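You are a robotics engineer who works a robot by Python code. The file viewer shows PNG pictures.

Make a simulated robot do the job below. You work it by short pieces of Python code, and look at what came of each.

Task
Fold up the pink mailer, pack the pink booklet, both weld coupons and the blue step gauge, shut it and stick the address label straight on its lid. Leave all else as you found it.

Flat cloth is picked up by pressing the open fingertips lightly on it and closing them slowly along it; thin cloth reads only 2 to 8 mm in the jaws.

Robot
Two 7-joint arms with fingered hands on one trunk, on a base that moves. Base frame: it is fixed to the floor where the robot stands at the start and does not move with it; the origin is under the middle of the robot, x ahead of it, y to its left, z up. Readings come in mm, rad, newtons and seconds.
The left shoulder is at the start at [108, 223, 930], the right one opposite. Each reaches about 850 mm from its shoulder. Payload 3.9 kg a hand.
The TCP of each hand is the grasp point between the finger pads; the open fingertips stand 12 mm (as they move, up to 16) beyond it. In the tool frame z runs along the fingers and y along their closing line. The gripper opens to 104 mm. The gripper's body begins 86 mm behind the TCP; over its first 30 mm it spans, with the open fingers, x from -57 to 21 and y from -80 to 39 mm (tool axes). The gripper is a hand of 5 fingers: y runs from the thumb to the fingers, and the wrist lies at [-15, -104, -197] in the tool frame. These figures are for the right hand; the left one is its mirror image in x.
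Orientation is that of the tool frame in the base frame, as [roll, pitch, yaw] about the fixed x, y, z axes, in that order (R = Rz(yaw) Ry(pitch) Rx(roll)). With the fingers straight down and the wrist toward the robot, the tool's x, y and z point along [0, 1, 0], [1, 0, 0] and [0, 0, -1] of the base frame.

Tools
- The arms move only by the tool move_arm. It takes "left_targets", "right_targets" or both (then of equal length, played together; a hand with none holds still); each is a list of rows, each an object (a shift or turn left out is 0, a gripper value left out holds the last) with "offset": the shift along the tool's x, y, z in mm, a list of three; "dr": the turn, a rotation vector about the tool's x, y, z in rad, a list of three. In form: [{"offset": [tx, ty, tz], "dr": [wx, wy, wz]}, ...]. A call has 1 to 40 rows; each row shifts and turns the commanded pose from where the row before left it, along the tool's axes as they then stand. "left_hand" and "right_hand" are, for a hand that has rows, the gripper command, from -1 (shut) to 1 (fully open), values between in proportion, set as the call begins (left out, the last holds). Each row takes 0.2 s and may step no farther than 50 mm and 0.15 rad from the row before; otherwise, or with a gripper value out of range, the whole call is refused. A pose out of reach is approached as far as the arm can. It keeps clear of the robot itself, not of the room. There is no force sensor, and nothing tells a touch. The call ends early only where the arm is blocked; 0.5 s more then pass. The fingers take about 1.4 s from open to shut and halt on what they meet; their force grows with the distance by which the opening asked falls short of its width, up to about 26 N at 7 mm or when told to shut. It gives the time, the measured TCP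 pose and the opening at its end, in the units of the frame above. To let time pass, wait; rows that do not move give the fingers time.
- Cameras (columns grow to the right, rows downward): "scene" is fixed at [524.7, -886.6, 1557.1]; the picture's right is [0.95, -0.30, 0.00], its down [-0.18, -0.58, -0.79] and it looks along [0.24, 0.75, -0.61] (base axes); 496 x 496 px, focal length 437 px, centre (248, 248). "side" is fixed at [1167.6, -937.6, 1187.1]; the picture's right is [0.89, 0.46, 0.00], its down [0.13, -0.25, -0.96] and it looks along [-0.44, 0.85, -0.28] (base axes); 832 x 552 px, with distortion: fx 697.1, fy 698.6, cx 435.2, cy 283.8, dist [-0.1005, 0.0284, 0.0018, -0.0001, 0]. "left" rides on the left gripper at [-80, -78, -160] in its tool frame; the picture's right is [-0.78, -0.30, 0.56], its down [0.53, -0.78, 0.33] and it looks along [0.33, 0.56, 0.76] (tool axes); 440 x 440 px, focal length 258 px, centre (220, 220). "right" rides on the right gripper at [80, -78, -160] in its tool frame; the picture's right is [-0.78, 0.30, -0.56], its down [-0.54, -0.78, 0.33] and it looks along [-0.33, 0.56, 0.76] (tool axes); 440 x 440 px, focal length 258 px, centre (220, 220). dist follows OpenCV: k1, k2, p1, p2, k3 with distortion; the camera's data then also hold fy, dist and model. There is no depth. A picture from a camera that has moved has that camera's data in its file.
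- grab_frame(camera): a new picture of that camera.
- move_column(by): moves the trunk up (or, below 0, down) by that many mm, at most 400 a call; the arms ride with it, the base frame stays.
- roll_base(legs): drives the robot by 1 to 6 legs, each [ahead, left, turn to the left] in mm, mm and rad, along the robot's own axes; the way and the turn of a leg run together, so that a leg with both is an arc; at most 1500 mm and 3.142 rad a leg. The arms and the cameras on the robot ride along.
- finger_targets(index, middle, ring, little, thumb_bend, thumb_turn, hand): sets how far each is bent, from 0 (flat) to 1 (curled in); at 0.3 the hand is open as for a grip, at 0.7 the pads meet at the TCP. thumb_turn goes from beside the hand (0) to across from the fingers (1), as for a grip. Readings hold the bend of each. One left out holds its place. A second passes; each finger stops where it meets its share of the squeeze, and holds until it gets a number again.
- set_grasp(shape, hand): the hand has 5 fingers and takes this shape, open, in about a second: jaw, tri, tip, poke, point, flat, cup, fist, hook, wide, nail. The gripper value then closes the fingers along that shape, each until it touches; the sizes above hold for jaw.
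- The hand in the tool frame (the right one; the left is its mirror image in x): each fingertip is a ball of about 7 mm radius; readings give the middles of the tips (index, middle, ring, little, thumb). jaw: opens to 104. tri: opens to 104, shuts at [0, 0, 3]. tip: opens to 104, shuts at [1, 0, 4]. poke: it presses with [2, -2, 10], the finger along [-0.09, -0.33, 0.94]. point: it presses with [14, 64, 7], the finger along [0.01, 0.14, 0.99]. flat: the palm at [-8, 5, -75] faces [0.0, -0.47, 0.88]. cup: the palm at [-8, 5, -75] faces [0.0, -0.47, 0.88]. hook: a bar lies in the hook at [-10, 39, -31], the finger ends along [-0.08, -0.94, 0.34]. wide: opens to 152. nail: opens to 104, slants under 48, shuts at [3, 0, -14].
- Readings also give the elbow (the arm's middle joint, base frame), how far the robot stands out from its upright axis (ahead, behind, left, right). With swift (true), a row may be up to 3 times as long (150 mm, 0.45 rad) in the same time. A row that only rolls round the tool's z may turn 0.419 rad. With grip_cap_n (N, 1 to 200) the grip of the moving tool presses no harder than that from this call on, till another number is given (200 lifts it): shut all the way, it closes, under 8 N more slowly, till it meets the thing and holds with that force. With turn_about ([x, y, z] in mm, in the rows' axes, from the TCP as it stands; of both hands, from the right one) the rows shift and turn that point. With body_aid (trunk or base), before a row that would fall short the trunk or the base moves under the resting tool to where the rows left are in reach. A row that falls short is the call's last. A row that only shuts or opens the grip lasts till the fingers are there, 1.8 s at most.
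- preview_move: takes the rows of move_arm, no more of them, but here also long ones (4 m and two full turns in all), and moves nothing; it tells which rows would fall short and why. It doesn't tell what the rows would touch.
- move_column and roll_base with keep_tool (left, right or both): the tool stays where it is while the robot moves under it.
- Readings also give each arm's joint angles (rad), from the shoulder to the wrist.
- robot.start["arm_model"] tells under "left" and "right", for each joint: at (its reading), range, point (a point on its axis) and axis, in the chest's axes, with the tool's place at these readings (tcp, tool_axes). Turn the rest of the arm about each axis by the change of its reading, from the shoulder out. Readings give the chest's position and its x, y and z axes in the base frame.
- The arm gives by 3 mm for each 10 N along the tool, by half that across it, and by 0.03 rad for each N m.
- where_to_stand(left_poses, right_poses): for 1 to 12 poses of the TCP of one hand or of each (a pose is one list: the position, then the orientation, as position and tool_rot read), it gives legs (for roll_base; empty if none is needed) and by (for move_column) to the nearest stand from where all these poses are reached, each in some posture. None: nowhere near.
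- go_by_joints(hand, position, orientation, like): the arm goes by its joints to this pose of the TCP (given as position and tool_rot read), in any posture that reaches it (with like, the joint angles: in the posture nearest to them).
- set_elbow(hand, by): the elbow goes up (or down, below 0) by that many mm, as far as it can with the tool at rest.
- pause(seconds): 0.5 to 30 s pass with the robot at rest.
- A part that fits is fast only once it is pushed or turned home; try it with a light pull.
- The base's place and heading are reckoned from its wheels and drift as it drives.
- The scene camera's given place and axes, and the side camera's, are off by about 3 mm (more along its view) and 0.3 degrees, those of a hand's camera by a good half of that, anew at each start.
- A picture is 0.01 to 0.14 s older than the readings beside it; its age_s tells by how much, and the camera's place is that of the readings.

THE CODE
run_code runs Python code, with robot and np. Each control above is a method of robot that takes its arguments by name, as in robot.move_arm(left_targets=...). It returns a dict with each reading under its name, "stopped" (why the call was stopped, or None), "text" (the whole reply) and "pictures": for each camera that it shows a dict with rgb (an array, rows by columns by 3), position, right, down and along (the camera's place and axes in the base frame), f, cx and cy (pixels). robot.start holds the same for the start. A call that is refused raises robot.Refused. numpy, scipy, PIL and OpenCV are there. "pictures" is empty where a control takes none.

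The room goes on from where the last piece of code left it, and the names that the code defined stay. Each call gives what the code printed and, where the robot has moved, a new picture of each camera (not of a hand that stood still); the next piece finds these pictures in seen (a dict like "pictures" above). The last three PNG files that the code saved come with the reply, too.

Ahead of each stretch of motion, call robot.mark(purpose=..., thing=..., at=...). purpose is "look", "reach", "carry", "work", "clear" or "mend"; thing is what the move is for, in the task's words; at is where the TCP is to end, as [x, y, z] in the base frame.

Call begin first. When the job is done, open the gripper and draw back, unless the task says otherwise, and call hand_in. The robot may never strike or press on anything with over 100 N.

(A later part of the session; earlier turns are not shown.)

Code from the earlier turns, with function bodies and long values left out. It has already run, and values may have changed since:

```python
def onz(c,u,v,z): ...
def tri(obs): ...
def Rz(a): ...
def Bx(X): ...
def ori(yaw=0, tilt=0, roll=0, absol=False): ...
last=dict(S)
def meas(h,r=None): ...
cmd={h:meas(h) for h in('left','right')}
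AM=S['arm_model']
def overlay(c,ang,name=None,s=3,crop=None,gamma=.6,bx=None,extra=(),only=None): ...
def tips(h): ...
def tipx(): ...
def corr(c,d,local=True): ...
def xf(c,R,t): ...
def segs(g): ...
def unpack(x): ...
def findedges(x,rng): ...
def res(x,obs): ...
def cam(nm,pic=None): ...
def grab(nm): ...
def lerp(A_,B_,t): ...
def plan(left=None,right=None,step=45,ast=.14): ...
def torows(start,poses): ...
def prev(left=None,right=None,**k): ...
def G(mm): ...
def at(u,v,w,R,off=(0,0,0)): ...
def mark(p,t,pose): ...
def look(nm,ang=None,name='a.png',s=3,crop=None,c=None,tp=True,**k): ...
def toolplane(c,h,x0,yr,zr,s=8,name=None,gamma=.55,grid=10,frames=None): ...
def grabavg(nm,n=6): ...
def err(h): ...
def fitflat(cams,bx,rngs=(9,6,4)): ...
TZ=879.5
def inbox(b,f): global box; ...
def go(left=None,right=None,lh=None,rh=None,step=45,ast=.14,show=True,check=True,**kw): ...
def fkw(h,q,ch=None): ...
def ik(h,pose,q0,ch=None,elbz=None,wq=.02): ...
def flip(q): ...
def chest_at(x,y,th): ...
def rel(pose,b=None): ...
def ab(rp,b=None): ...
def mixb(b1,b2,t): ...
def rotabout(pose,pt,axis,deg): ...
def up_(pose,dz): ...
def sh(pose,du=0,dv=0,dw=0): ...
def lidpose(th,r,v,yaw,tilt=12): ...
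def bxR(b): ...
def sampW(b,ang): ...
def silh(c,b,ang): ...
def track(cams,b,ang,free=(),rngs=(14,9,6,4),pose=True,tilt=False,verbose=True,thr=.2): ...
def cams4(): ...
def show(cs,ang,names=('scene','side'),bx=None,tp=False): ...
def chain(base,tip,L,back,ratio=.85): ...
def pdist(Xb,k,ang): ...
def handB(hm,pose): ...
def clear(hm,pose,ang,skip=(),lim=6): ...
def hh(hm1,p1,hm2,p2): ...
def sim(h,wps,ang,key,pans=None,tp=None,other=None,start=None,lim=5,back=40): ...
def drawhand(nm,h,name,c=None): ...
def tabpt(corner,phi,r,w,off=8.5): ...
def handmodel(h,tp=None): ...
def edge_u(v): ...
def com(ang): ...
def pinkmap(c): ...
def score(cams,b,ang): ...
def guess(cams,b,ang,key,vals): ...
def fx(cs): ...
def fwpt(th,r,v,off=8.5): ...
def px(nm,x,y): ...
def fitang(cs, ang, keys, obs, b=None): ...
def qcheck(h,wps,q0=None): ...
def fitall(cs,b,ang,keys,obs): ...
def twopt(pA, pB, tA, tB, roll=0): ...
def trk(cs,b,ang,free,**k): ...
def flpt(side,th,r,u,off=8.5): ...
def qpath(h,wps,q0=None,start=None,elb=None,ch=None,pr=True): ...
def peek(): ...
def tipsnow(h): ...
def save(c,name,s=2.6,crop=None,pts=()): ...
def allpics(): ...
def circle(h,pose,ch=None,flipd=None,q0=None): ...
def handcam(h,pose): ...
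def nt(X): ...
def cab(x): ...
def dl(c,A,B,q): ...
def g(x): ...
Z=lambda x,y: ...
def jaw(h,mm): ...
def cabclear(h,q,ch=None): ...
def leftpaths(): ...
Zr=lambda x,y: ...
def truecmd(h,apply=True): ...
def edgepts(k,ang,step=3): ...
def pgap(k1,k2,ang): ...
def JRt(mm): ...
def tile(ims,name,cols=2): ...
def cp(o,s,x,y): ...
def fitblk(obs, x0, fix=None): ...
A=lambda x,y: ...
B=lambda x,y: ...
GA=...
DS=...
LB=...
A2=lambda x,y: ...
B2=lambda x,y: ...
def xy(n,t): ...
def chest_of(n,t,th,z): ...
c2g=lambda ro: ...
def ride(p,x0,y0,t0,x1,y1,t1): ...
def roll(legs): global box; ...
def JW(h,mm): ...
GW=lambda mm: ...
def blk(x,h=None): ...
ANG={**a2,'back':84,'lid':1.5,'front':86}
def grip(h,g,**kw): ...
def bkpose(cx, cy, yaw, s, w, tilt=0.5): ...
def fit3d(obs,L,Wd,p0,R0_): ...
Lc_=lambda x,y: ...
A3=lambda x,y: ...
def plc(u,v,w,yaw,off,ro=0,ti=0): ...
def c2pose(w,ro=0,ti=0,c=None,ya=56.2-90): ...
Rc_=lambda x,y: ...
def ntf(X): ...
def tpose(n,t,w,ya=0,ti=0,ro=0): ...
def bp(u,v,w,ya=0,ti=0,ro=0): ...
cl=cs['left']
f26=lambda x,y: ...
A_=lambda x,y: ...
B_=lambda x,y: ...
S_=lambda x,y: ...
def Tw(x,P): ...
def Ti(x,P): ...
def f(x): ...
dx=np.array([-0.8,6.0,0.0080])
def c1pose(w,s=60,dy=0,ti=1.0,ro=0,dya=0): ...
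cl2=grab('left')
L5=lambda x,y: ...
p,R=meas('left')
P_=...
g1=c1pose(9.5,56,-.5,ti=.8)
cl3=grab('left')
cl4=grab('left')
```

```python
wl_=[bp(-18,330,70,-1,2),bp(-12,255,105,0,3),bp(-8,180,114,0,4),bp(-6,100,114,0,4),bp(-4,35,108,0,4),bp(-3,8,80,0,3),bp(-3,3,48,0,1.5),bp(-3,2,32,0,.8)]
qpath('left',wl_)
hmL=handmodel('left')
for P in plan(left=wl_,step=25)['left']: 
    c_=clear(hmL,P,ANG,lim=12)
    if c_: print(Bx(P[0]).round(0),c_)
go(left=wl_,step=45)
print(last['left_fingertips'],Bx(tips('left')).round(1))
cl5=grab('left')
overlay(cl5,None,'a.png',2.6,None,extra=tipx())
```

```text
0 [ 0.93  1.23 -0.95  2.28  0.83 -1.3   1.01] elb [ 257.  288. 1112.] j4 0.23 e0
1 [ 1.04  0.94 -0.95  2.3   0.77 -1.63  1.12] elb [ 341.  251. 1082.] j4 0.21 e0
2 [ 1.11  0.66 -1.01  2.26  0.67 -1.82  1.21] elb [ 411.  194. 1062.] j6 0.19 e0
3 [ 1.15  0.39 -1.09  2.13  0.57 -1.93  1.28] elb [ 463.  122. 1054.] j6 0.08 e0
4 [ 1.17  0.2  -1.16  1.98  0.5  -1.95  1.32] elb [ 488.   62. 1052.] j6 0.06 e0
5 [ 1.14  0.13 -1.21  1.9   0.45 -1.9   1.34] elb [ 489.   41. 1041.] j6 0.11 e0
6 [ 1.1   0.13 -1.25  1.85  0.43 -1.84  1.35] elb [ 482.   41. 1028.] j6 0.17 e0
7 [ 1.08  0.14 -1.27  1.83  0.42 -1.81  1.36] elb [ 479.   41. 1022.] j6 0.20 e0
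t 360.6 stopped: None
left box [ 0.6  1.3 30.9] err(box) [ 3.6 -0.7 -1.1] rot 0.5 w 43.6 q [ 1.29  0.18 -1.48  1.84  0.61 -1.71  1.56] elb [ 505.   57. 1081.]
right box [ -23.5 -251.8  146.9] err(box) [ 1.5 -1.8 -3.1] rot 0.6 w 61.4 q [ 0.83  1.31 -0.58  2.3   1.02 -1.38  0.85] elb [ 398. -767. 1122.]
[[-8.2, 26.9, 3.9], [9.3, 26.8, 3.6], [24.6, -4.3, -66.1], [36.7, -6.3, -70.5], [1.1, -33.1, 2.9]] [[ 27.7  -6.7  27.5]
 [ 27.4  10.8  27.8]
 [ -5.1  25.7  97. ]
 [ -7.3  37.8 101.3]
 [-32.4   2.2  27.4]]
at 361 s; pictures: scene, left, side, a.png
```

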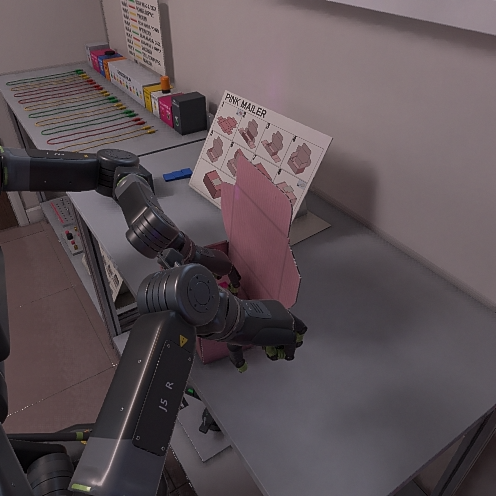

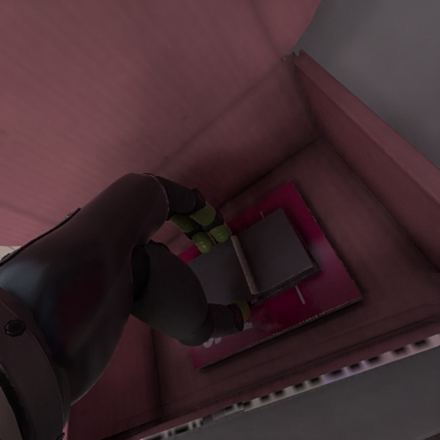

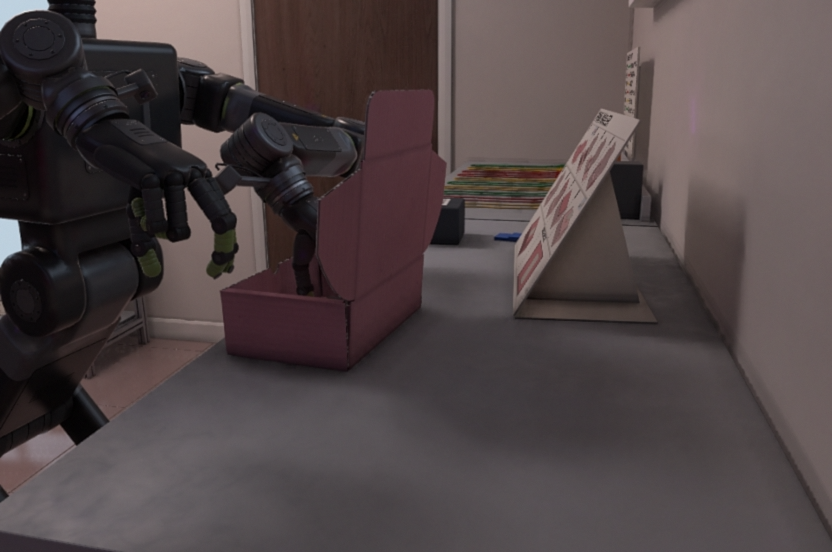

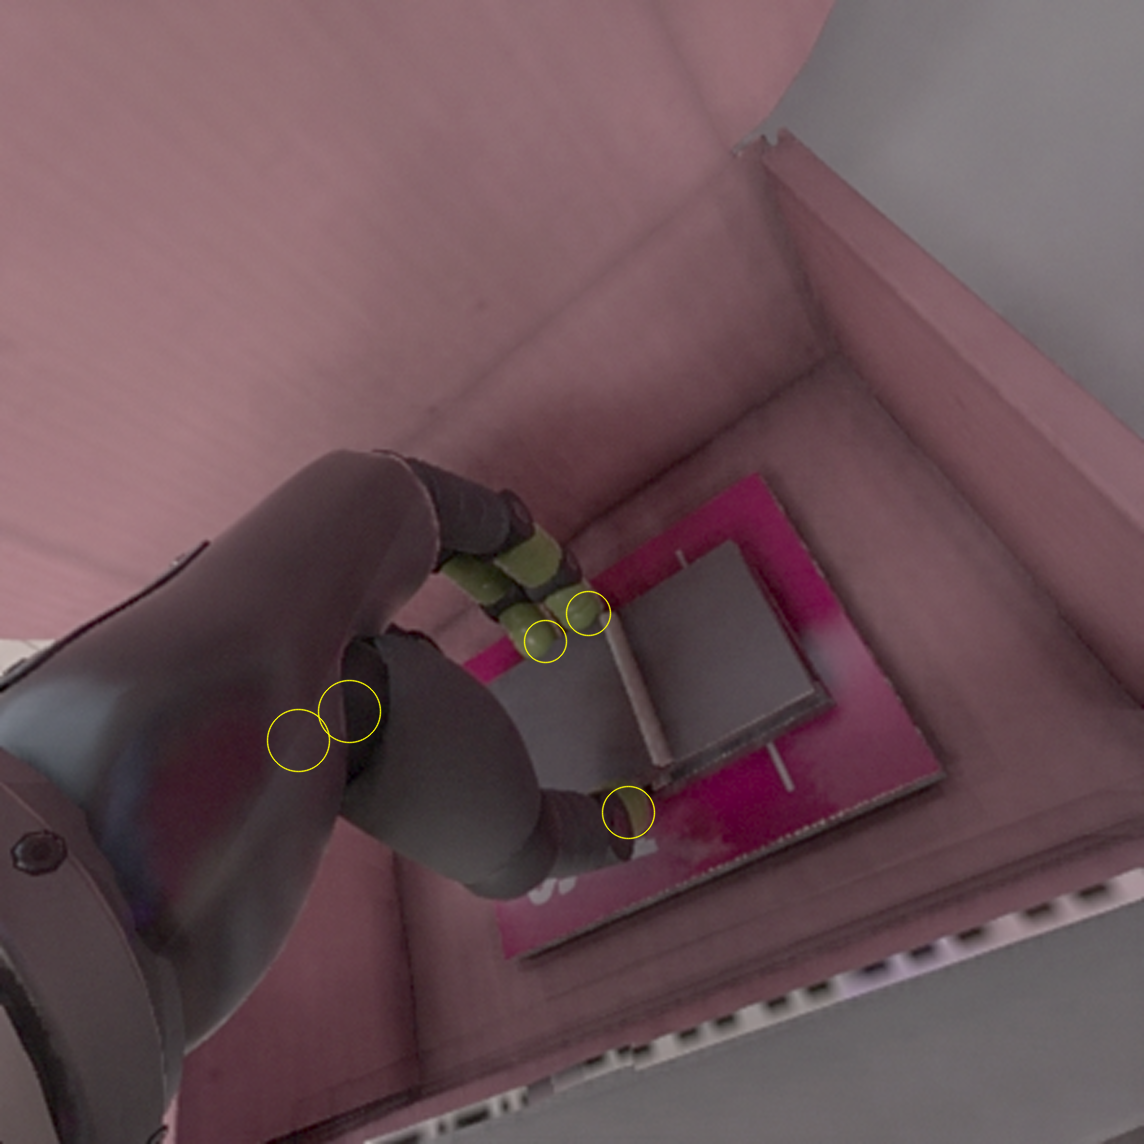

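```python
mark('clear','weld coupon',bp(-5,10,125))
r=grip('left',G(60))
sc=grab('scene'); sd=grab('side')
overlay(sc,None,'a.png',6,(150,80,345,250))
overlay(sd,None,'b.png',5,(480,95,670,330))
print(GA,DS,LB)
```

```text
t 362.8 stopped: None
left box [ 1.5  2.2 32.8] err(box) [4.5 0.2 0.8] rot 0.5 w 59.4 q [ 1.29  0.18 -1.48  1.84  0.61 -1.71  1.56] elb [ 504.   57. 1081.]
right box [ -23.4 -251.9  146.8] err(box) [ 1.6 -1.9 -3.2] rot 0.6 w 61.4 q [ 0.83  1.31 -0.58  2.3   1.02 -1.38  0.85] elb [ 398. -767. 1122.]
[[37.7, -5.9, 29.5], [38.9, 11.5, 29.7], [-6.1, 27.5, 89.0], [-7.1, 39.1, 95.1], [-36.6, 1.5, 28.5]] [0.47, 0.47, 0.95, 0.96, 0.48, 1.0]
[688.54742149 365.72100964   4.83046178  87.76199101  35.43652301
   7.24651652  14.00448868] [529.85308251 309.71239086  19.52869367 106.54221316 117.48066275
  70.93914224] [504.31522647 293.67969847  20.17165661 114.48834062  75.85247473
  76.28186108]
at 363 s; pictures: scene, left, side, a.png, b.png
```

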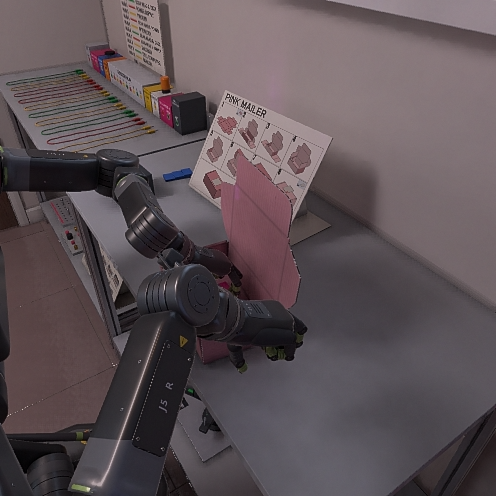

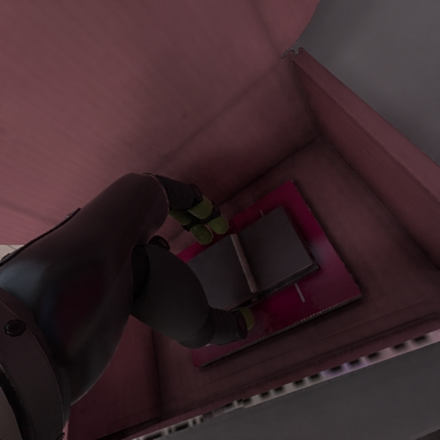

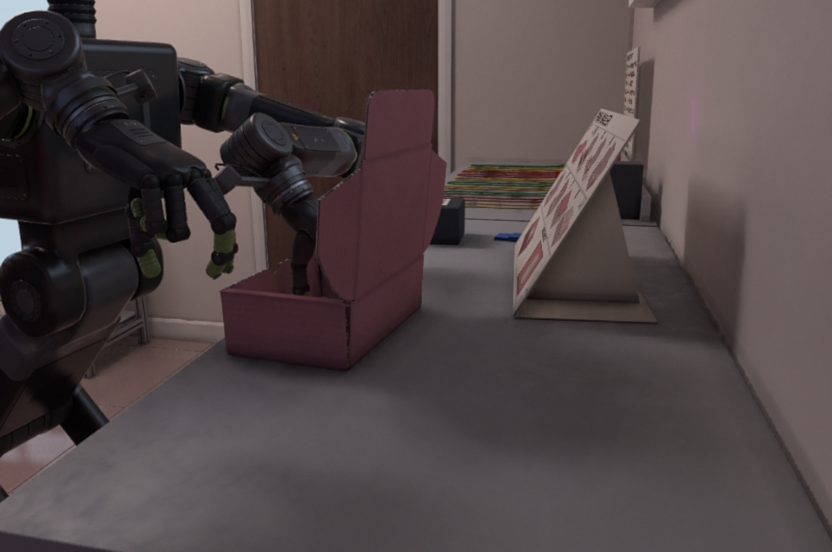

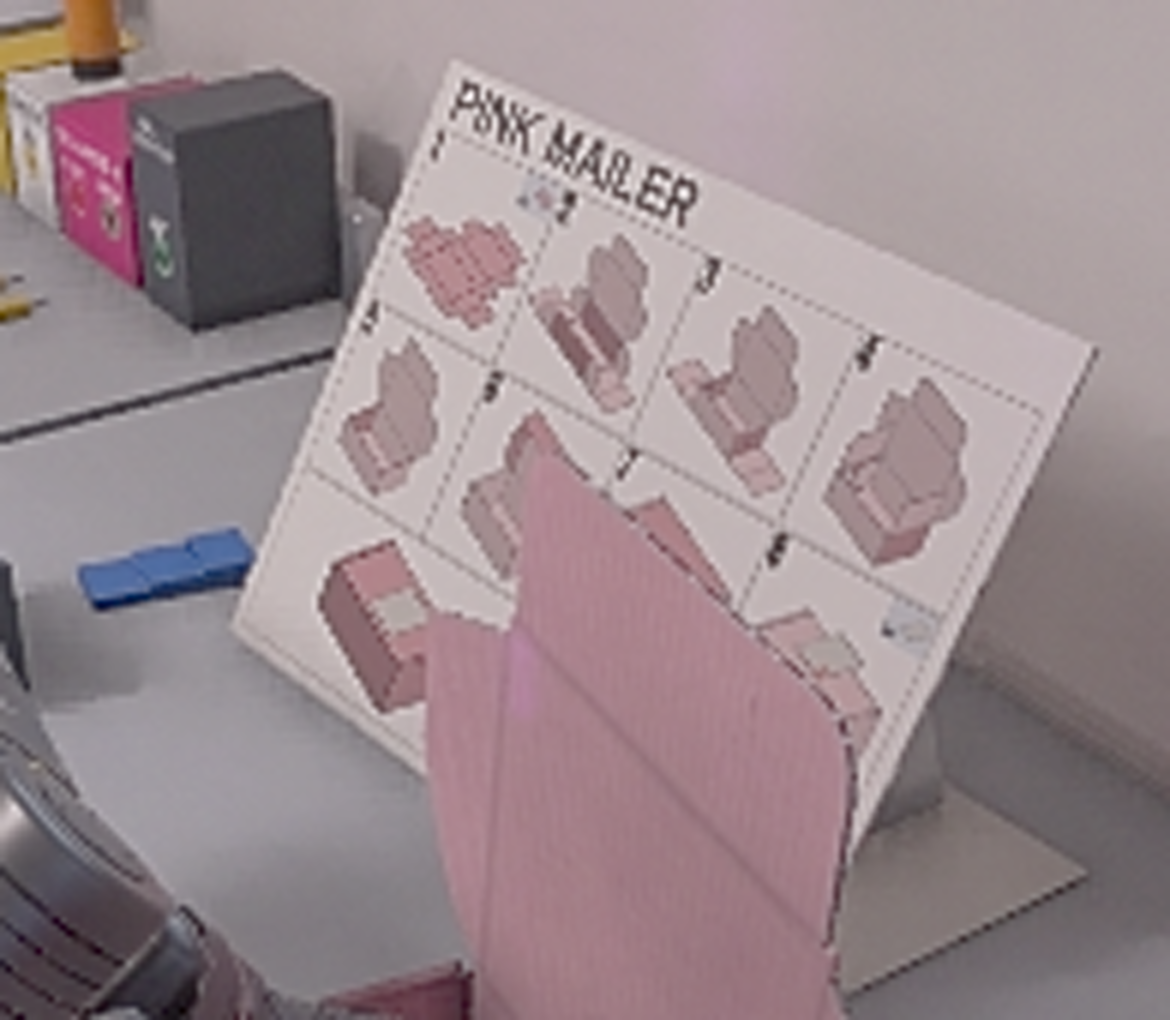

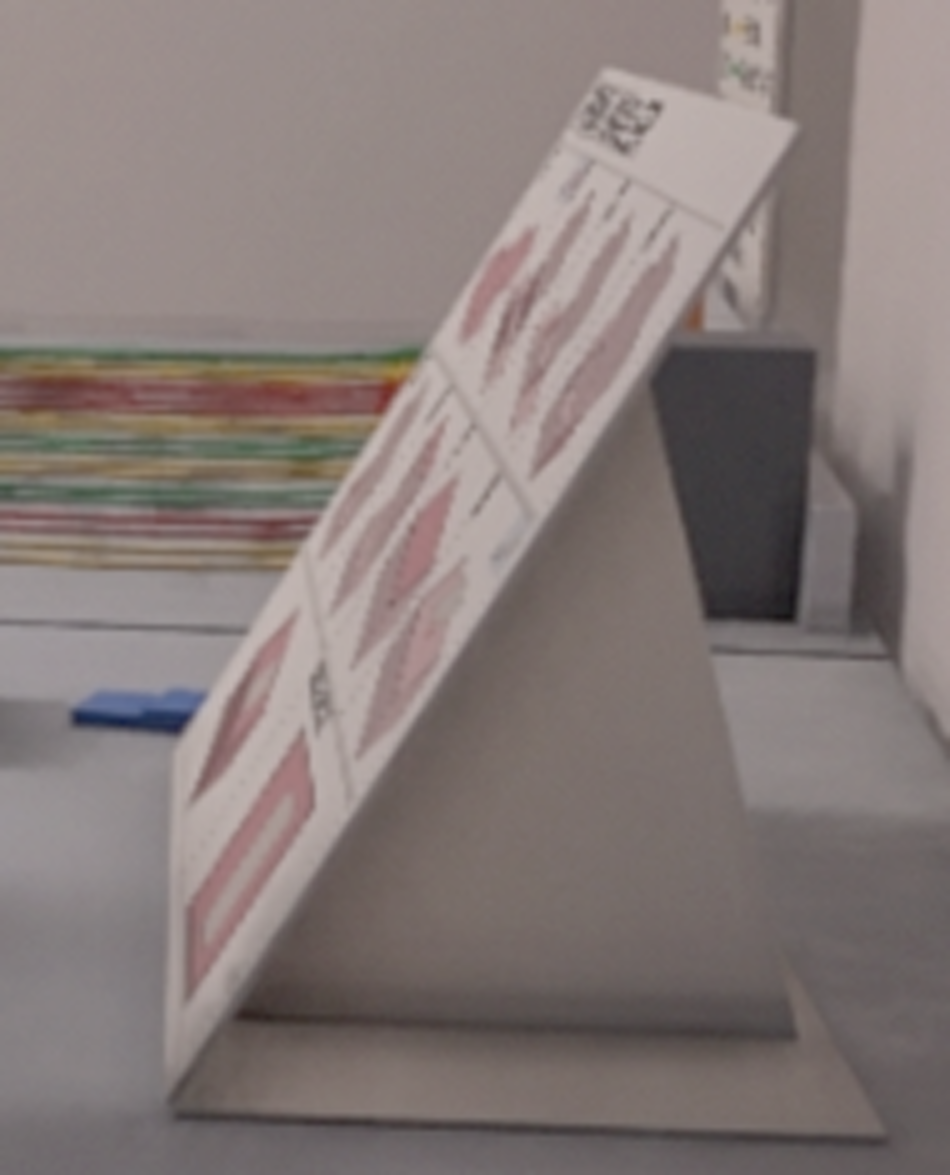

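```python
Sa=lambda x,y:cp((150,80),6,x,y); Db=lambda x,y:cp((480,95),5,x,y)
TLc=tri([(sc,*Sa(452,60)),(sd,*Db(603,69))]); TRc=tri([(sc,*Sa(1093,344)),(sd,*Db(797,122))]); BLc=tri([(sc,*Sa(231,627)),(sd,*Db(174,747))]); BRc=onz(sd,*Db(166,1098),TZ+4)
print(TLc,TRc,BLc,BRc)
print('hand cam BL',onz(cl2,*cp((0,0),1,143,207),TZ+3), 'BR',onz(cl,*f26(957,103),TZ+3))
for uv,z in [((94,610),0),((79,566),7.2),((237,528),14),((255,555),14),((187,537),14),((137,549),10.5),((92,598),7.2)]: print(uv,onz(sc,*Sa(*uv),TZ+z).round(1))
print(Tw(dx,blk(GA)+[0,-4.5,0]).round(1))
print(last['chest position'],last['chest axes'],fkw('left',last['left_joint angles'])[2].round(0))
```

```text
(array([ 842. ,  351. , 1144.3]), [0.4, 0.4]) (array([ 992.8,  -38.7, 1145.4]), [0.0, 0.0]) (array([703.7, 295.4, 887.8]), [0.2, 0.2]) [851.46221334 -86.4475557  883.5       ]
hand cam BL [707.12421681 303.31409247 882.5       ] BR [862.42171146 -95.13204261 882.5       ]
(94, 610) [640.5 347.6 879.5]
(79, 566) [638.8 384.1 886.7]
(237, 528) [725.5 389.9 893.5]
(255, 555) [728.8 357.  893.5]
(187, 537) [697.9 387.3 893.5]
(137, 549) [670.7 388.  890. ]
(92, 598) [640.2 347.5 886.7]
[[641.  345.8 886.7]
 [728.4 353.8 886.7]
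 [725.1 389.1 886.7]
 [637.7 381.  886.7]]
[199.3, -256.6, 1180.1] [[0.9875, 0.1533, -0.036], [-0.1533, 0.9882, 0.0018], [0.0359, 0.0037, 0.9993]] [[ 2.130e+02 -1.000e+02  1.179e+03]
 [ 2.020e+02 -3.100e+01  1.179e+03]
 [ 2.900e+02  1.000e+00  1.149e+03]
 [ 5.020e+02  5.600e+01  1.079e+03]
 [ 5.300e+02 -3.800e+01  1.084e+03]
 [ 5.500e+02 -2.420e+02  1.107e+03]
 [ 5.830e+02 -2.360e+02  1.064e+03]]
at 363 s; pictures: none, as the robot has not moved
```

```python
CARD=np.array([[705,299,882.],[857,-91,882],[993,-39,1145],[842,351,1144]])
def rectdist(X,Q):
    a=Q[1]-Q[0]; b=Q[3]-Q[0]; La,Lb=np.linalg.norm(a),np.linalg.norm(b); a=a/La; b=b-a*(a@b); b/=np.linalg.norm(b)
    d=X-Q[0]; s=np.clip(d@a,0,La); t=np.clip(d@b,0,Lb); return np.linalg.norm(d-s[:,None]*a-t[:,None]*b,axis=1)
DSn=DS.copy(); DSn[:2]=Tw(dx,[DS[0],DS[1]-4.5,0])[:2]; DSn[2]+=.46
LBn=LB.copy(); LBn[:2]=Tw(dx,[LB[0],LB[1]-4.5,0])[:2]; LBn[2]+=.46
def boxdist(X,x,h=None):
    d=(X-[x[0],x[1],TZ])@Rz(np.radians(x[2])); return np.linalg.norm(np.maximum(np.abs(d)-[x[3]/2,x[4]/2,x[5] if h is None else h],0),axis=1)
def clr2(hm,P):
    X=hm[0]@P[1].T+P[0]; o={}
    for nm,d in(('card',rectdist(X,CARD)),('disp',boxdist(X,DSn,77)),('label',boxdist(X,LBn))):
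        d=d-hm[1]; i=d.argmin(); o[nm]=(round(float(d[i])),str(hm[2][i]))
    return o
GAn=np.array([683.2,368,5.3,88,35.4,7.2,14])
def gpose(w,s=4,dy=0,ya=90,ti=.8,ro=0,g=None):
    g=GAn if g is None else g; A=Rz(np.radians(g[2])); return np.array([g[0],g[1],TZ+w])+A@[s,dy,0],ori(g[2]+ya,ti,ro,absol=True)
T48=np.array([[-9,31,3.8],[8.5,31,4],[25,-7,-56],[36,-8,-62],[0,-32,2.6]])
hm48=handmodel('left',T48)
for ya in(90,75,-90):
  for ro in(-15,-8,0,8):
    P=gpose(12.5,ya=ya,ro=ro); q,e,el=ik('left',P,[1.0,1.2,-1.0,1.0,1.0,-1.,-.5 if ya>0 else 1.5]); lo,hi=np.array(AM['left']['range']).T; m=np.minimum(q-lo,hi-q)
    print(ya,ro,clr2(hm48,P),q.round(2),'e',round(e),'j',m.argmin()+1,m.min().round(2),el.round(0))
print(np.array(AM['left']['range']))
```

```text
90 -15 {'card': (29, 'thumb2'), 'disp': (39, 'palm'), 'label': (61, 'palm')} [ 1.05  0.99 -1.01  1.29  0.57 -1.46  1.87] e 0 j 6 0.55 [ 329.  257. 1086.]
90 -8 {'card': (27, 'thumb2'), 'disp': (52, 'palm'), 'label': (75, 'palm')} [ 1.09  0.92 -1.01  1.18  0.57 -1.54  1.74] e 0 j 6 0.46 [ 352.  245. 1086.]
90 0 {'card': (4, 'cam'), 'disp': (66, 'palm'), 'label': (90, 'palm')} [ 1.15  0.82 -1.    1.02  0.54 -1.62  1.59] e 0 j 6 0.39 [ 381.  228. 1087.]
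90 8 {'card': (-21, 'cam'), 'disp': (79, 'palm'), 'label': (104, 'palm')} [ 1.22  0.71 -1.01  0.82  0.49 -1.67  1.45] e 0 j 6 0.34 [ 412.  206. 1092.]
75 -15 {'card': (35, 'thumb3'), 'disp': (35, 'palm'), 'label': (57, 'palm')} [ 1.01  1.08 -1.02  1.36  0.65 -1.26  1.66] e 0 j 6 0.75 [ 302.  270. 1094.]
75 -8 {'card': (34, 'thumb3'), 'disp': (48, 'palm'), 'label': (70, 'palm')} [ 1.05  1.01 -1.01  1.28  0.63 -1.37  1.55] e 0 j 6 0.63 [ 325.  260. 1091.]
75 0 {'card': (29, 'cam'), 'disp': (63, 'palm'), 'label': (84, 'palm')} [ 1.1   0.92 -1.    1.16  0.59 -1.48  1.42] e 0 j 6 0.52 [ 352.  246. 1088.]
75 8 {'card': (6, 'cam'), 'disp': (77, 'palm'), 'label': (99, 'palm')} [ 1.15  0.83 -1.    1.03  0.53 -1.57  1.3 ] e 0 j 6 0.44 [ 380.  229. 1087.]
-90 -15 {'card': (9, 'middle1'), 'disp': (94, 'index2'), 'label': (119, 'index2')} [ 1.47  0.67 -1.63  0.13  2.11 -1.71 -2.08] e 82 j 4 0.09 [ 437.  195. 1143.]
-90 -8 {'card': (13, 'middle1'), 'disp': (93, 'index2'), 'label': (118, 'index2')} [ 1.45  0.68 -1.47  0.13  2.01 -1.69 -2.13] e 69 j 4 0.09 [ 433.  199. 1142.]
-90 0 {'card': (15, 'middle2'), 'disp': (89, 'index1'), 'label': (114, 'index1')} [ 1.43  0.7  -1.27  0.13  1.89 -1.66 -2.21] e 54 j 4 0.09 [ 428.  204. 1140.]
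-90 8 {'card': (17, 'middle2'), 'disp': (81, 'palm'), 'label': (106, 'palm')} [ 1.41  0.73 -1.2   0.13  1.9  -1.63 -2.29] e 40 j 4 0.09 [ 422.  209. 1137.]
[[-1.15192  2.96706]
 [-0.40143  2.56563]
 [-2.56563  2.56563]
 [ 0.03491  2.51327]
 [-2.86234  2.86234]
 [-2.00713  2.00713]
 [-3.00197  3.00197]]
at 363 s; pictures: none, as the robot has not moved
```

```python
def wpose(x,y,w,ya,ti=0,ro=0): return np.array([x,y,TZ+w],float),ori(ya,ti,ro,absol=True)
gG=lambda w,s=13,dy=0:gpose(w,s,dy,ro=-8,ti=1.2)
wl_=[bp(-4,4,70,0,2),bp(-6,20,116,0,4),bp(-8,120,126,0,4),wpose(618,40,130,22,4,-2),wpose(632,190,130,52,3,-5),wpose(668,315,118,82,2,-8),gG(75,10,-6),gG(40)]
qpath('left',wl_)
hmL=handmodel('left')
mn={}
for P in plan(left=wl_,step=25)['left']:
    c_=clear(hmL,P,ANG,lim=10)
    if c_: print(Bx(P[0]).round(0),c_)
    for k,v in clr2(hmL,P).items(): mn[k]=min(mn.get(k,(999,'')),v)
print(mn)
mark('reach','blue step gauge',gG(11))
go(left=wl_[:2],step=45,show=False)
go(left=wl_[2:],lh=G(50),step=48)
cl6=grab('left')
print(last['left_fingertips'],(tips('left')[:,2]-TZ).round(1))
overlay(cl6,None,'a.png',5,(130,170,330,370),extra=tipx()+[(x,1) for x in blk(GAn)])
```

```text
0 [ 1.34  0.18 -1.42  1.89  0.66 -1.77  1.54] elb [ 507.   58. 1097.] j6 0.24 e0
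1 [ 1.4   0.22 -1.35  1.96  0.71 -1.84  1.53] elb [ 508.   69. 1118.] j6 0.17 e0
2 [ 1.39  0.54 -1.29  2.18  0.78 -1.79  1.45] elb [ 461.  163. 1123.] j6 0.22 e0
3 [ 1.36  1.03 -1.22  2.27  0.86 -1.6   1.38] elb [ 338.  265. 1142.] j4 0.24 e0
4 [ 1.35  1.2  -1.2   2.03  0.85 -1.62  1.52] elb [ 287.  285. 1153.] j6 0.39 e0
5 [ 1.36  1.1  -1.21  1.57  0.77 -1.66  1.68] elb [ 318.  274. 1147.] j6 0.35 e0
6 [ 1.34  0.96 -1.24  1.21  0.71 -1.61  1.75] elb [ 359.  253. 1133.] j6 0.40 e0
7 [ 1.29  0.94 -1.26  1.16  0.71 -1.53  1.78] elb [ 362.  250. 1122.] j6 0.48 e0
{'card': (24, 'thumb3'), 'disp': (63, 'thumb3'), 'label': (89, 'thumb3')}
t 368.7 stopped: None
left box [132.6 595.   39.6] err(box) [-1.6  0.4 -0.4] rot 0.2 w 48.5 q [ 1.29  0.95 -1.26  1.18  0.71 -1.54  1.79] elb [ 362.  252. 1120.]
right box [ -23.1 -251.   146.4] err(box) [ 1.9 -1.  -3.6] rot 0.7 w 61.4 q [ 0.83  1.31 -0.58  2.3   1.02 -1.37  0.85] elb [ 397. -765. 1128.]
[[-8.3, 32.5, 4.4], [8.8, 31.5, 3.5], [25.5, -6.4, -56.3], [37.1, -7.2, -62.4], [0.0, -32.0, 3.1]] [37.  35.5 91.7 96.2 35.9]
at 369 s; pictures: scene, left, side, a.png
```

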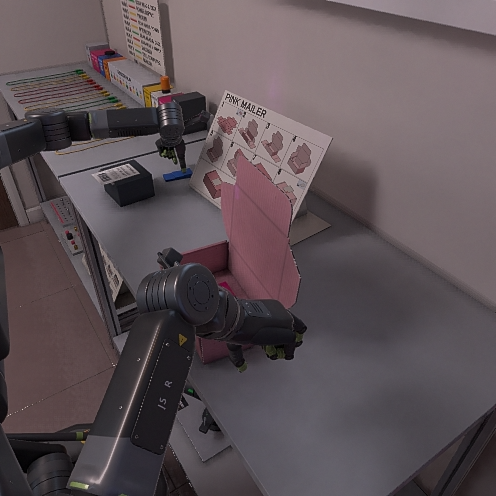

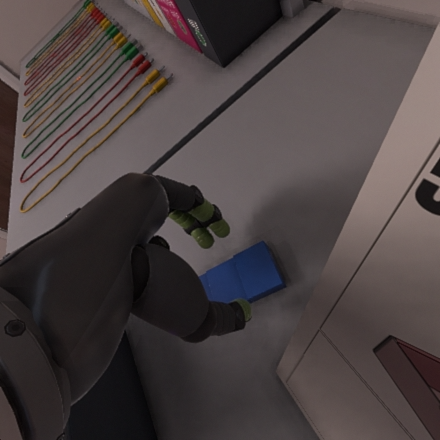

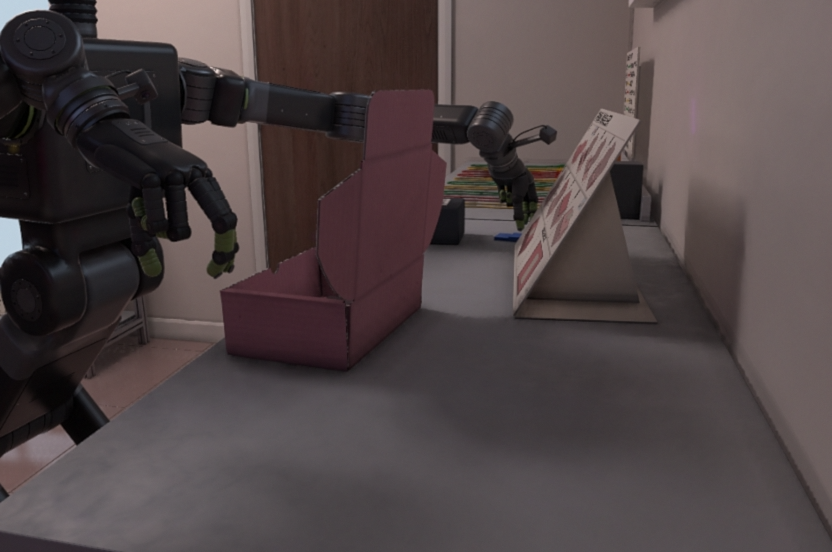

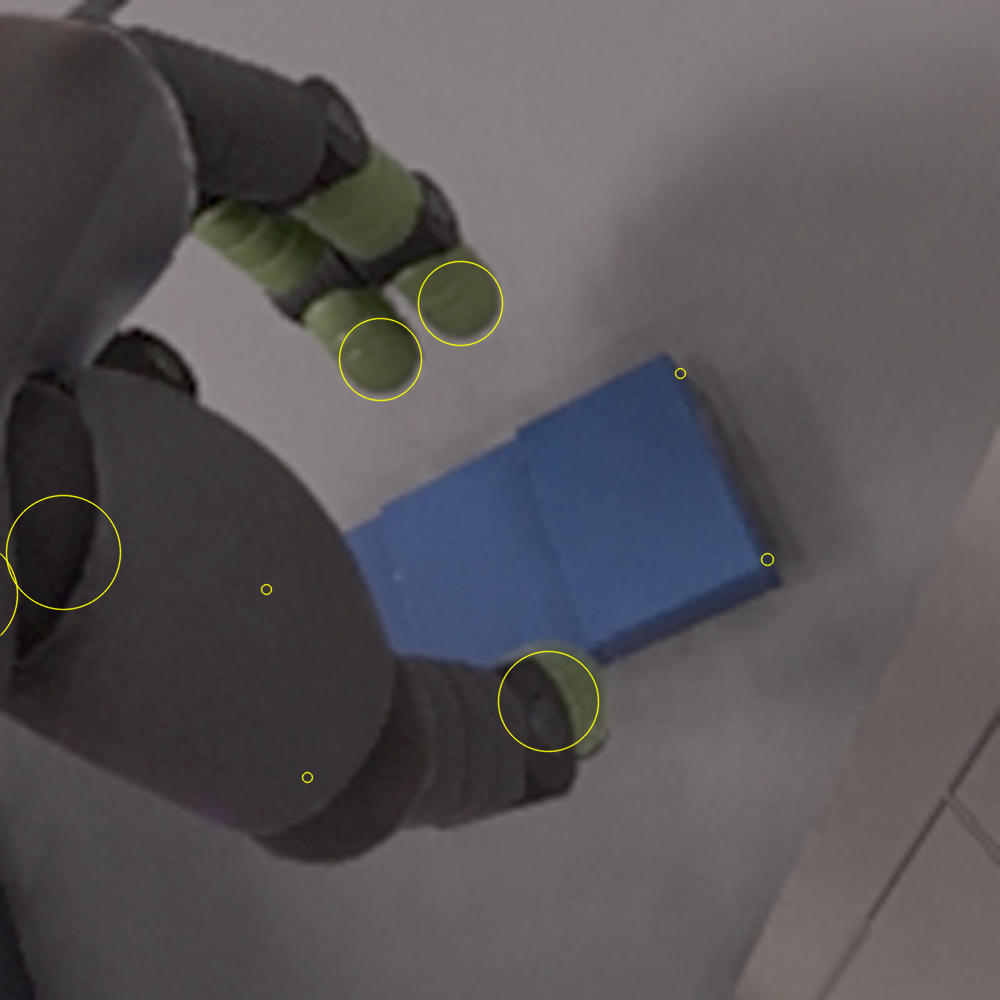

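```python
P_=np.array([onz(cl6,*L5(*uv),TZ+z) for uv,z in [((666,352),14),((762,566),14),((782,583),0),((517,433),14),((590,648),14),((383,508),10.5)]])
loc=(P_-[GAn[0],GAn[1],TZ])@Rz(np.radians(GAn[2])); print(loc.round(1))
dyG=(loc[[0,3],1].mean()+loc[[1,4],1].mean())/2; dsG=loc[[0,1],0].mean()-44; print(dsG,dyG)
assert abs(dyG)<4 and abs(dsG)<6
g3=gG(11,13+dsG+1,dyG+.5)
go(left=[up_(g3,14),up_(g3,5),g3],lh=G(45))
print(last['left_fingertips'],(tips('left')[:,2]-TZ).round(1))
r=grip('left',-1,grip_cap_n=14)
print(last['left_fingertips'],(tips('left')[:,2]-TZ).round(1))
cl7=grab('left')
overlay(cl7,None,'a.png',5,(130,170,330,370),extra=tipx())
```

```text
[[ 44.4  18.9  14. ]
 [ 43.9 -20.6  14. ]
 [ 43.6 -20.    0. ]
 [ 14.9  18.5  14. ]
 [ 13.9 -20.7  14. ]
 [-14.9  19.5  10.5]]
0.14410455465296934 -0.9914895803241119
t 369.7 stopped: None
left box [133.9 595.3  12.8] err(box) [-1.4  1.2  1.8] rot 0.2 w 45.4 q [ 1.24  0.93 -1.26  1.15  0.69 -1.49  1.81] elb [ 362.  248. 1111.]
right box [ -23.6 -251.3  146.5] err(box) [ 1.4 -1.3 -3.5] rot 0.7 w 61.4 q [ 0.83  1.31 -0.58  2.3   1.02 -1.37  0.85] elb [ 397. -765. 1128.]
[[-7.1, 30.5, 4.2], [8.7, 29.3, 4.5], [24.1, -6.6, -55.3], [36.4, -8.3, -62.2], [0.1, -29.9, 3.0]] [10.3  7.8 64.1 69.2  9.1]
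t 370.5 stopped: None
left box [134.1 594.8  13.4] err(box) [-1.2  0.7  2.4] rot 0.2 w 37.3 q [ 1.25  0.93 -1.26  1.15  0.69 -1.49  1.81] elb [ 362.  248. 1111.]
right box [ -23.6 -251.3  146.4] err(box) [ 1.4 -1.3 -3.6] rot 0.7 w 61.4 q [ 0.83  1.31 -0.58  2.3   1.02 -1.37  0.85] elb [ 397. -765. 1128.]
[[145.0, 619.2, 11.5], [127.7, 620.3, 8.8], [102.2, 589.2, 64.7], [88.9, 588.3, 69.8], [132.7, 567.2, 9.3]] [0.56, 0.56, 0.95, 0.96, 0.55, 1.0]
[[-8.8, 25.1, 3.7], [8.7, 25.0, 4.0], [24.1, -6.6, -55.3], [36.4, -8.3, -62.2], [0.0, -27.7, 3.6]] [11.5  8.8 64.7 69.8  9.3]
at 370 s; pictures: scene, left, side, a.png
```

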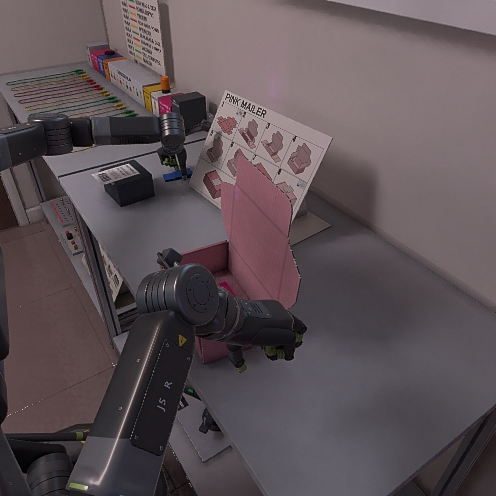

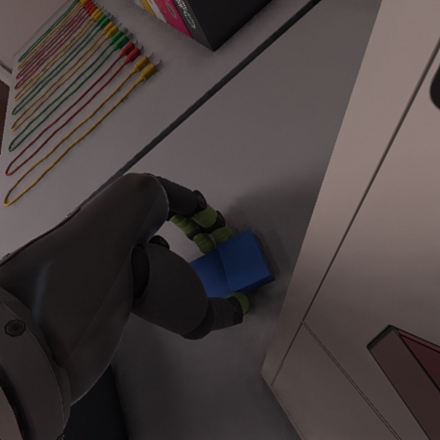

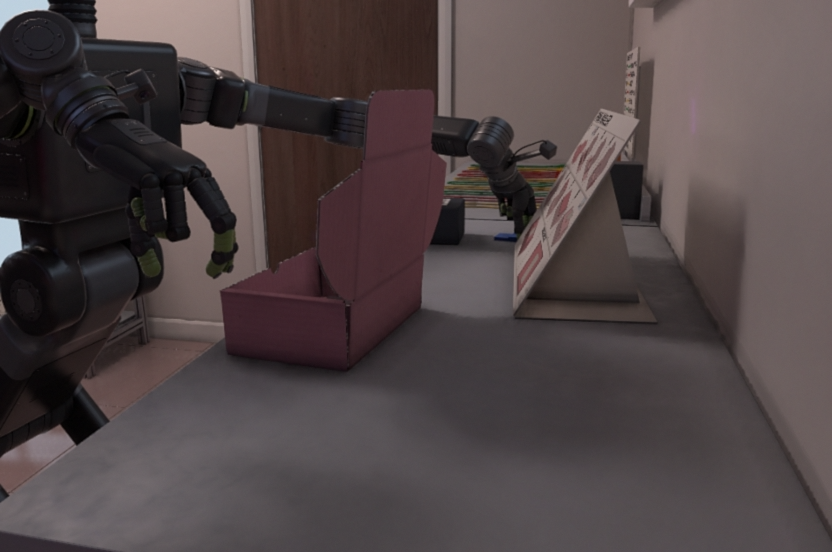

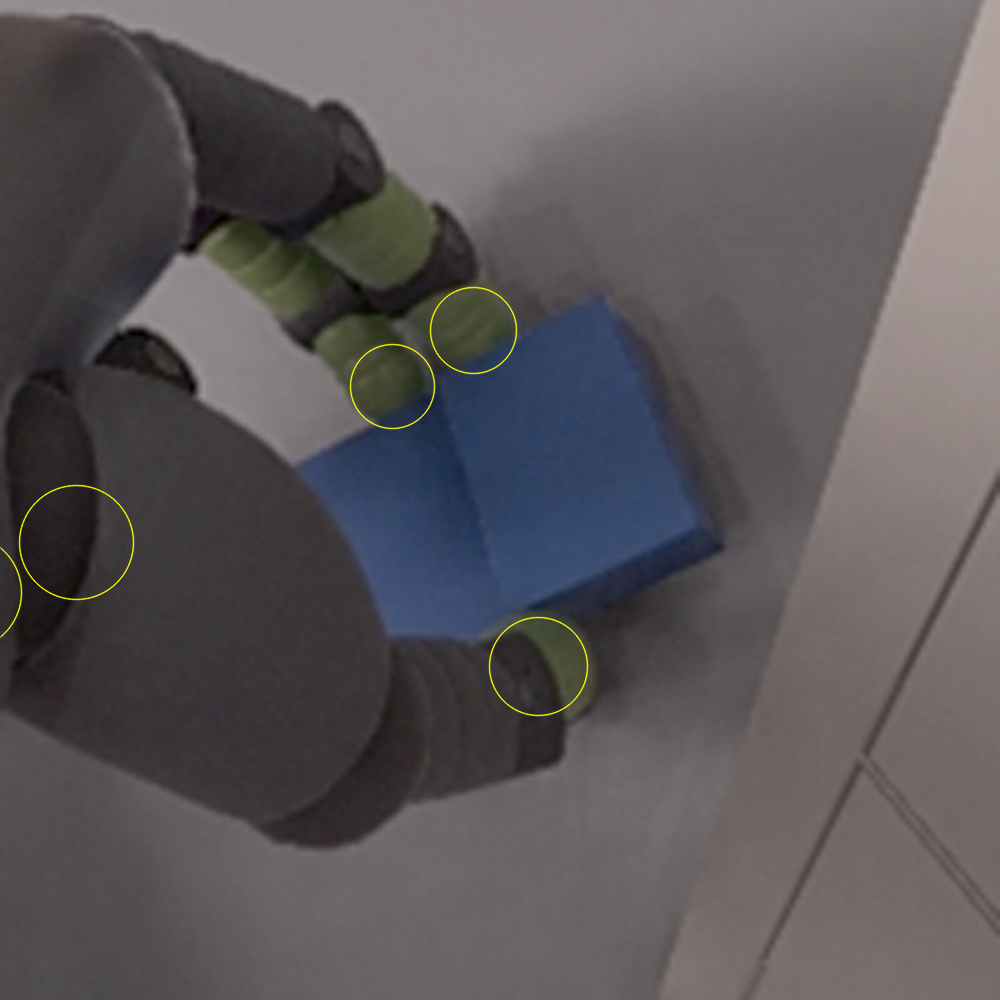

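```python
mark('carry','blue step gauge',bp(-2,-14,41))
go(left=[g3,up_(g3,3),up_(g3,11),up_(g3,22),gG(50,9,0)])
print(last['left_fingertips'],(tips('left')[:,2]-TZ).round(1))
cl8=grab('left')
overlay(cl8,None,'a.png',5,(130,170,330,370),extra=tipx())
overlay(grab('side'),None,'b.png',10,(460,170,560,270))
```

```text
t 372.0 stopped: None
left box [127.5 596.1  49.4] err(box) [-2.7  1.2 -0.6] rot 0.3 w 34.3 q [ 1.31  0.97 -1.28  1.22  0.72 -1.56  1.79] elb [ 355.  256. 1128.]
right box [ -23.2 -250.9  146.5] err(box) [ 1.8 -0.9 -3.5] rot 0.7 w 61.4 q [ 0.83  1.31 -0.58  2.3   1.02 -1.37  0.85] elb [ 397. -765. 1128.]
[[-8.9, 23.7, 3.9], [8.7, 25.0, 4.0], [25.5, -5.5, -64.7], [36.7, -5.7, -69.7], [-0.3, -25.7, 2.6]] [ 47.2  44.7 109.9 113.4  46.4]
at 372 s; pictures: scene, left, side, a.png, b.png
```

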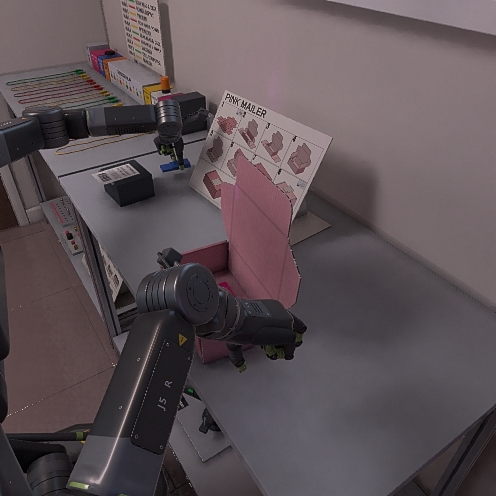

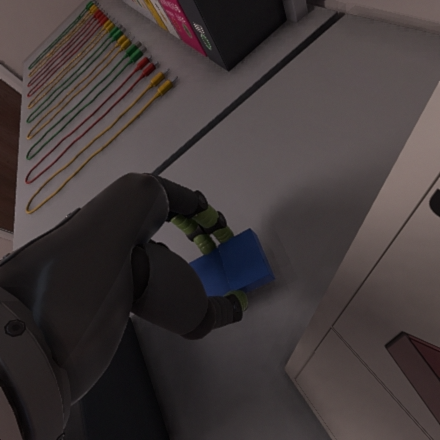

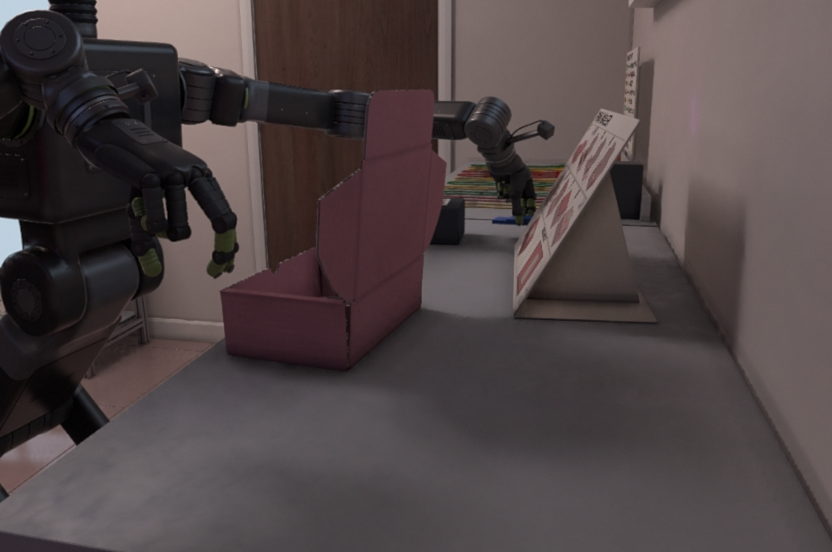

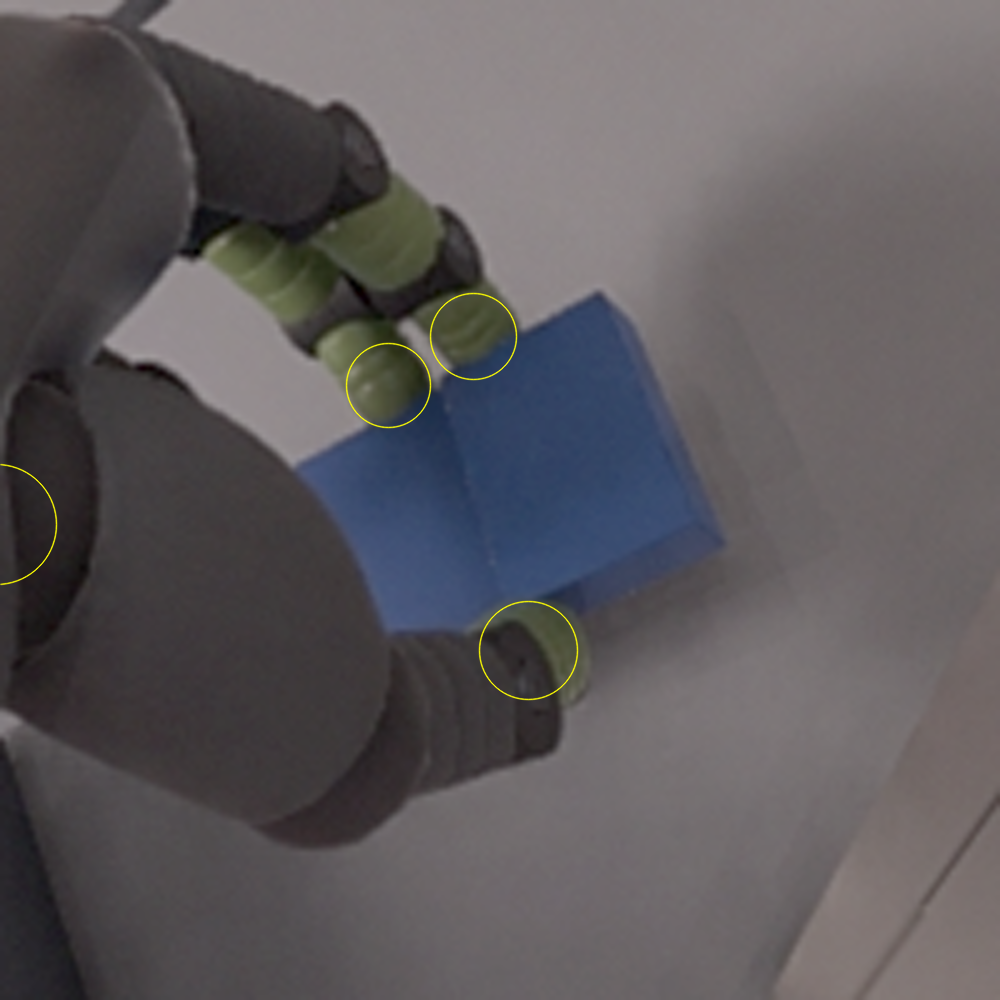

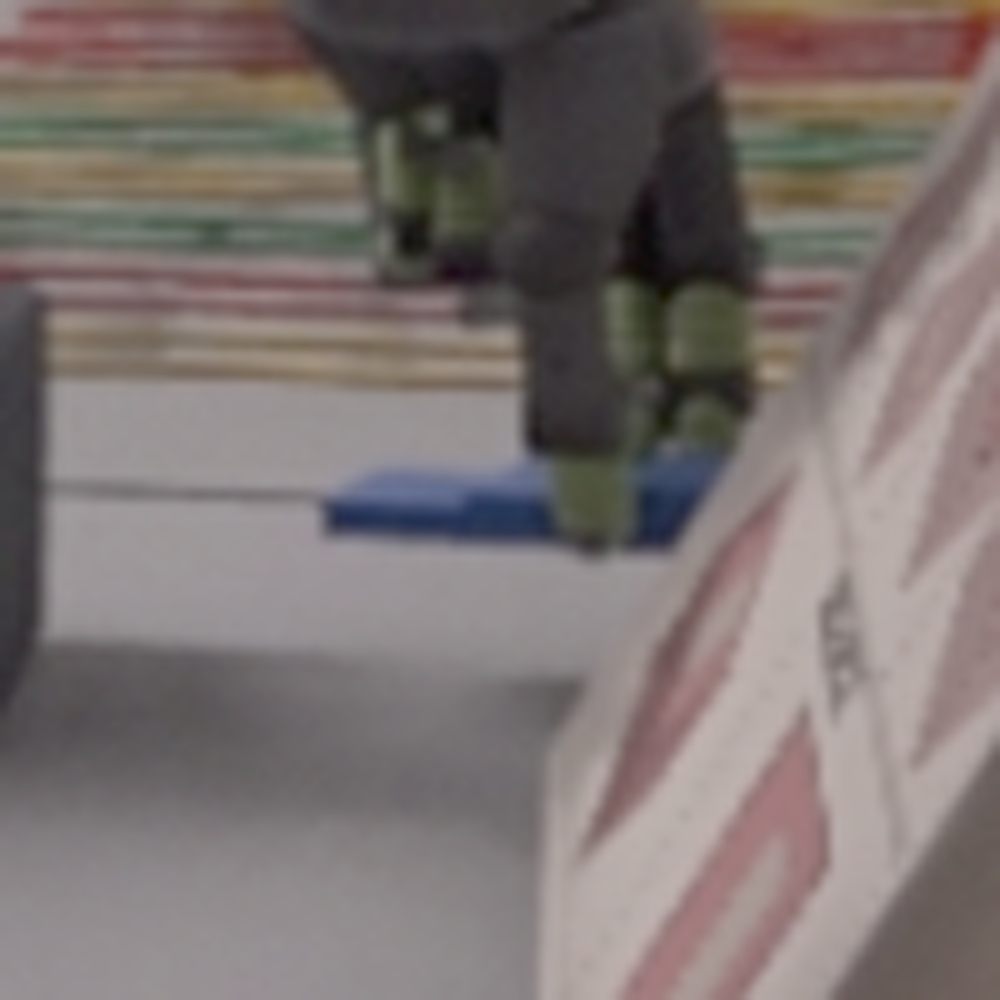

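```python
wl_=[gG(85,4,-10),wpose(662,305,122,78,2,-8),wpose(630,190,132,50,3,-8),wpose(620,40,130,22,4,-8),bp(-8,130,124,1,4,-8),bp(-7,45,114,0,3.5,-8),bp(-5,14,88,0,2.5,-8),bp(-4,9,56,0,1.5,-8),bp(-4,8,41,0,1.2,-8)]
qpath('left',wl_)
hmL=handmodel('left'); mn={}
for P in plan(left=wl_,step=25)['left']:
    c_=clear(hmL,P,ANG,lim=10)
    if c_: print(Bx(P[0]).round(0),c_)
    for k,v in clr2(hmL,P).items(): mn[k]=min(mn.get(k,(999,'')),v)
print(mn)
go(left=wl_,step=48)
print(last['left_fingertips'],Bx(tips('left')).round(1))
cl9=grab('left')
overlay(cl9,None,'a.png',2.6,None,extra=tipx())
```

```text
0 [ 1.36  0.98 -1.25  1.27  0.73 -1.64  1.77] elb [ 354.  261. 1137.] j6 0.36 e0
1 [ 1.37  1.14 -1.22  1.64  0.79 -1.65  1.66] elb [ 308.  282. 1150.] j6 0.36 e0
2 [ 1.36  1.25 -1.22  2.06  0.87 -1.54  1.53] elb [ 273.  292. 1157.] j4 0.45 e0
3 [ 1.36  1.1  -1.23  2.28  0.89 -1.48  1.43] elb [ 321.  277. 1146.] j4 0.23 e0
4 [ 1.38  0.65 -1.3   2.23  0.8  -1.63  1.53] elb [ 438.  195. 1125.] j4 0.28 e0
5 [ 1.39  0.38 -1.35  2.08  0.74 -1.7   1.6 ] elb [ 489.  120. 1117.] j6 0.31 e0
6 [ 1.36  0.29 -1.4   1.99  0.69 -1.67  1.62] elb [ 499.   92. 1104.] j6 0.33 e0
7 [ 1.31  0.28 -1.45  1.95  0.64 -1.62  1.63] elb [ 496.   90. 1089.] j6 0.39 e0
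8 [ 1.29  0.28 -1.47  1.94  0.62 -1.6   1.64] elb [ 493.   89. 1081.] j6 0.41 e0
{'card': (40, 'thumb3'), 'disp': (62, 'thumb3'), 'label': (87, 'thumb3')}
t 376.8 stopped: None
left box [ 0.3  8.2 42. ] err(box) [4.3 0.2 1. ] rot 0.7 w 34.6 q [ 1.31  0.28 -1.49  1.93  0.62 -1.59  1.65] elb [ 496.   89. 1091.]
right box [ -23.2 -251.1  147.4] err(box) [ 1.8 -1.1 -2.6] rot 0.6 w 61.4 q [ 0.83  1.31 -0.58  2.3   1.01 -1.37  0.85] elb [ 398. -768. 1126.]
[[-8.9, 23.7, 3.9], [9.4, 24.5, 3.5], [25.1, -4.0, -66.0], [36.8, -5.2, -70.9], [-0.3, -25.7, 2.6]] [[ 24.1  -0.9  39.9]
 [ 24.7  17.3  37.9]
 [ -5.7  41.9 103.9]
 [ -7.2  54.1 107.1]
 [-25.4   7.1  38.8]]
at 377 s; pictures: scene, left, side, a.png
```

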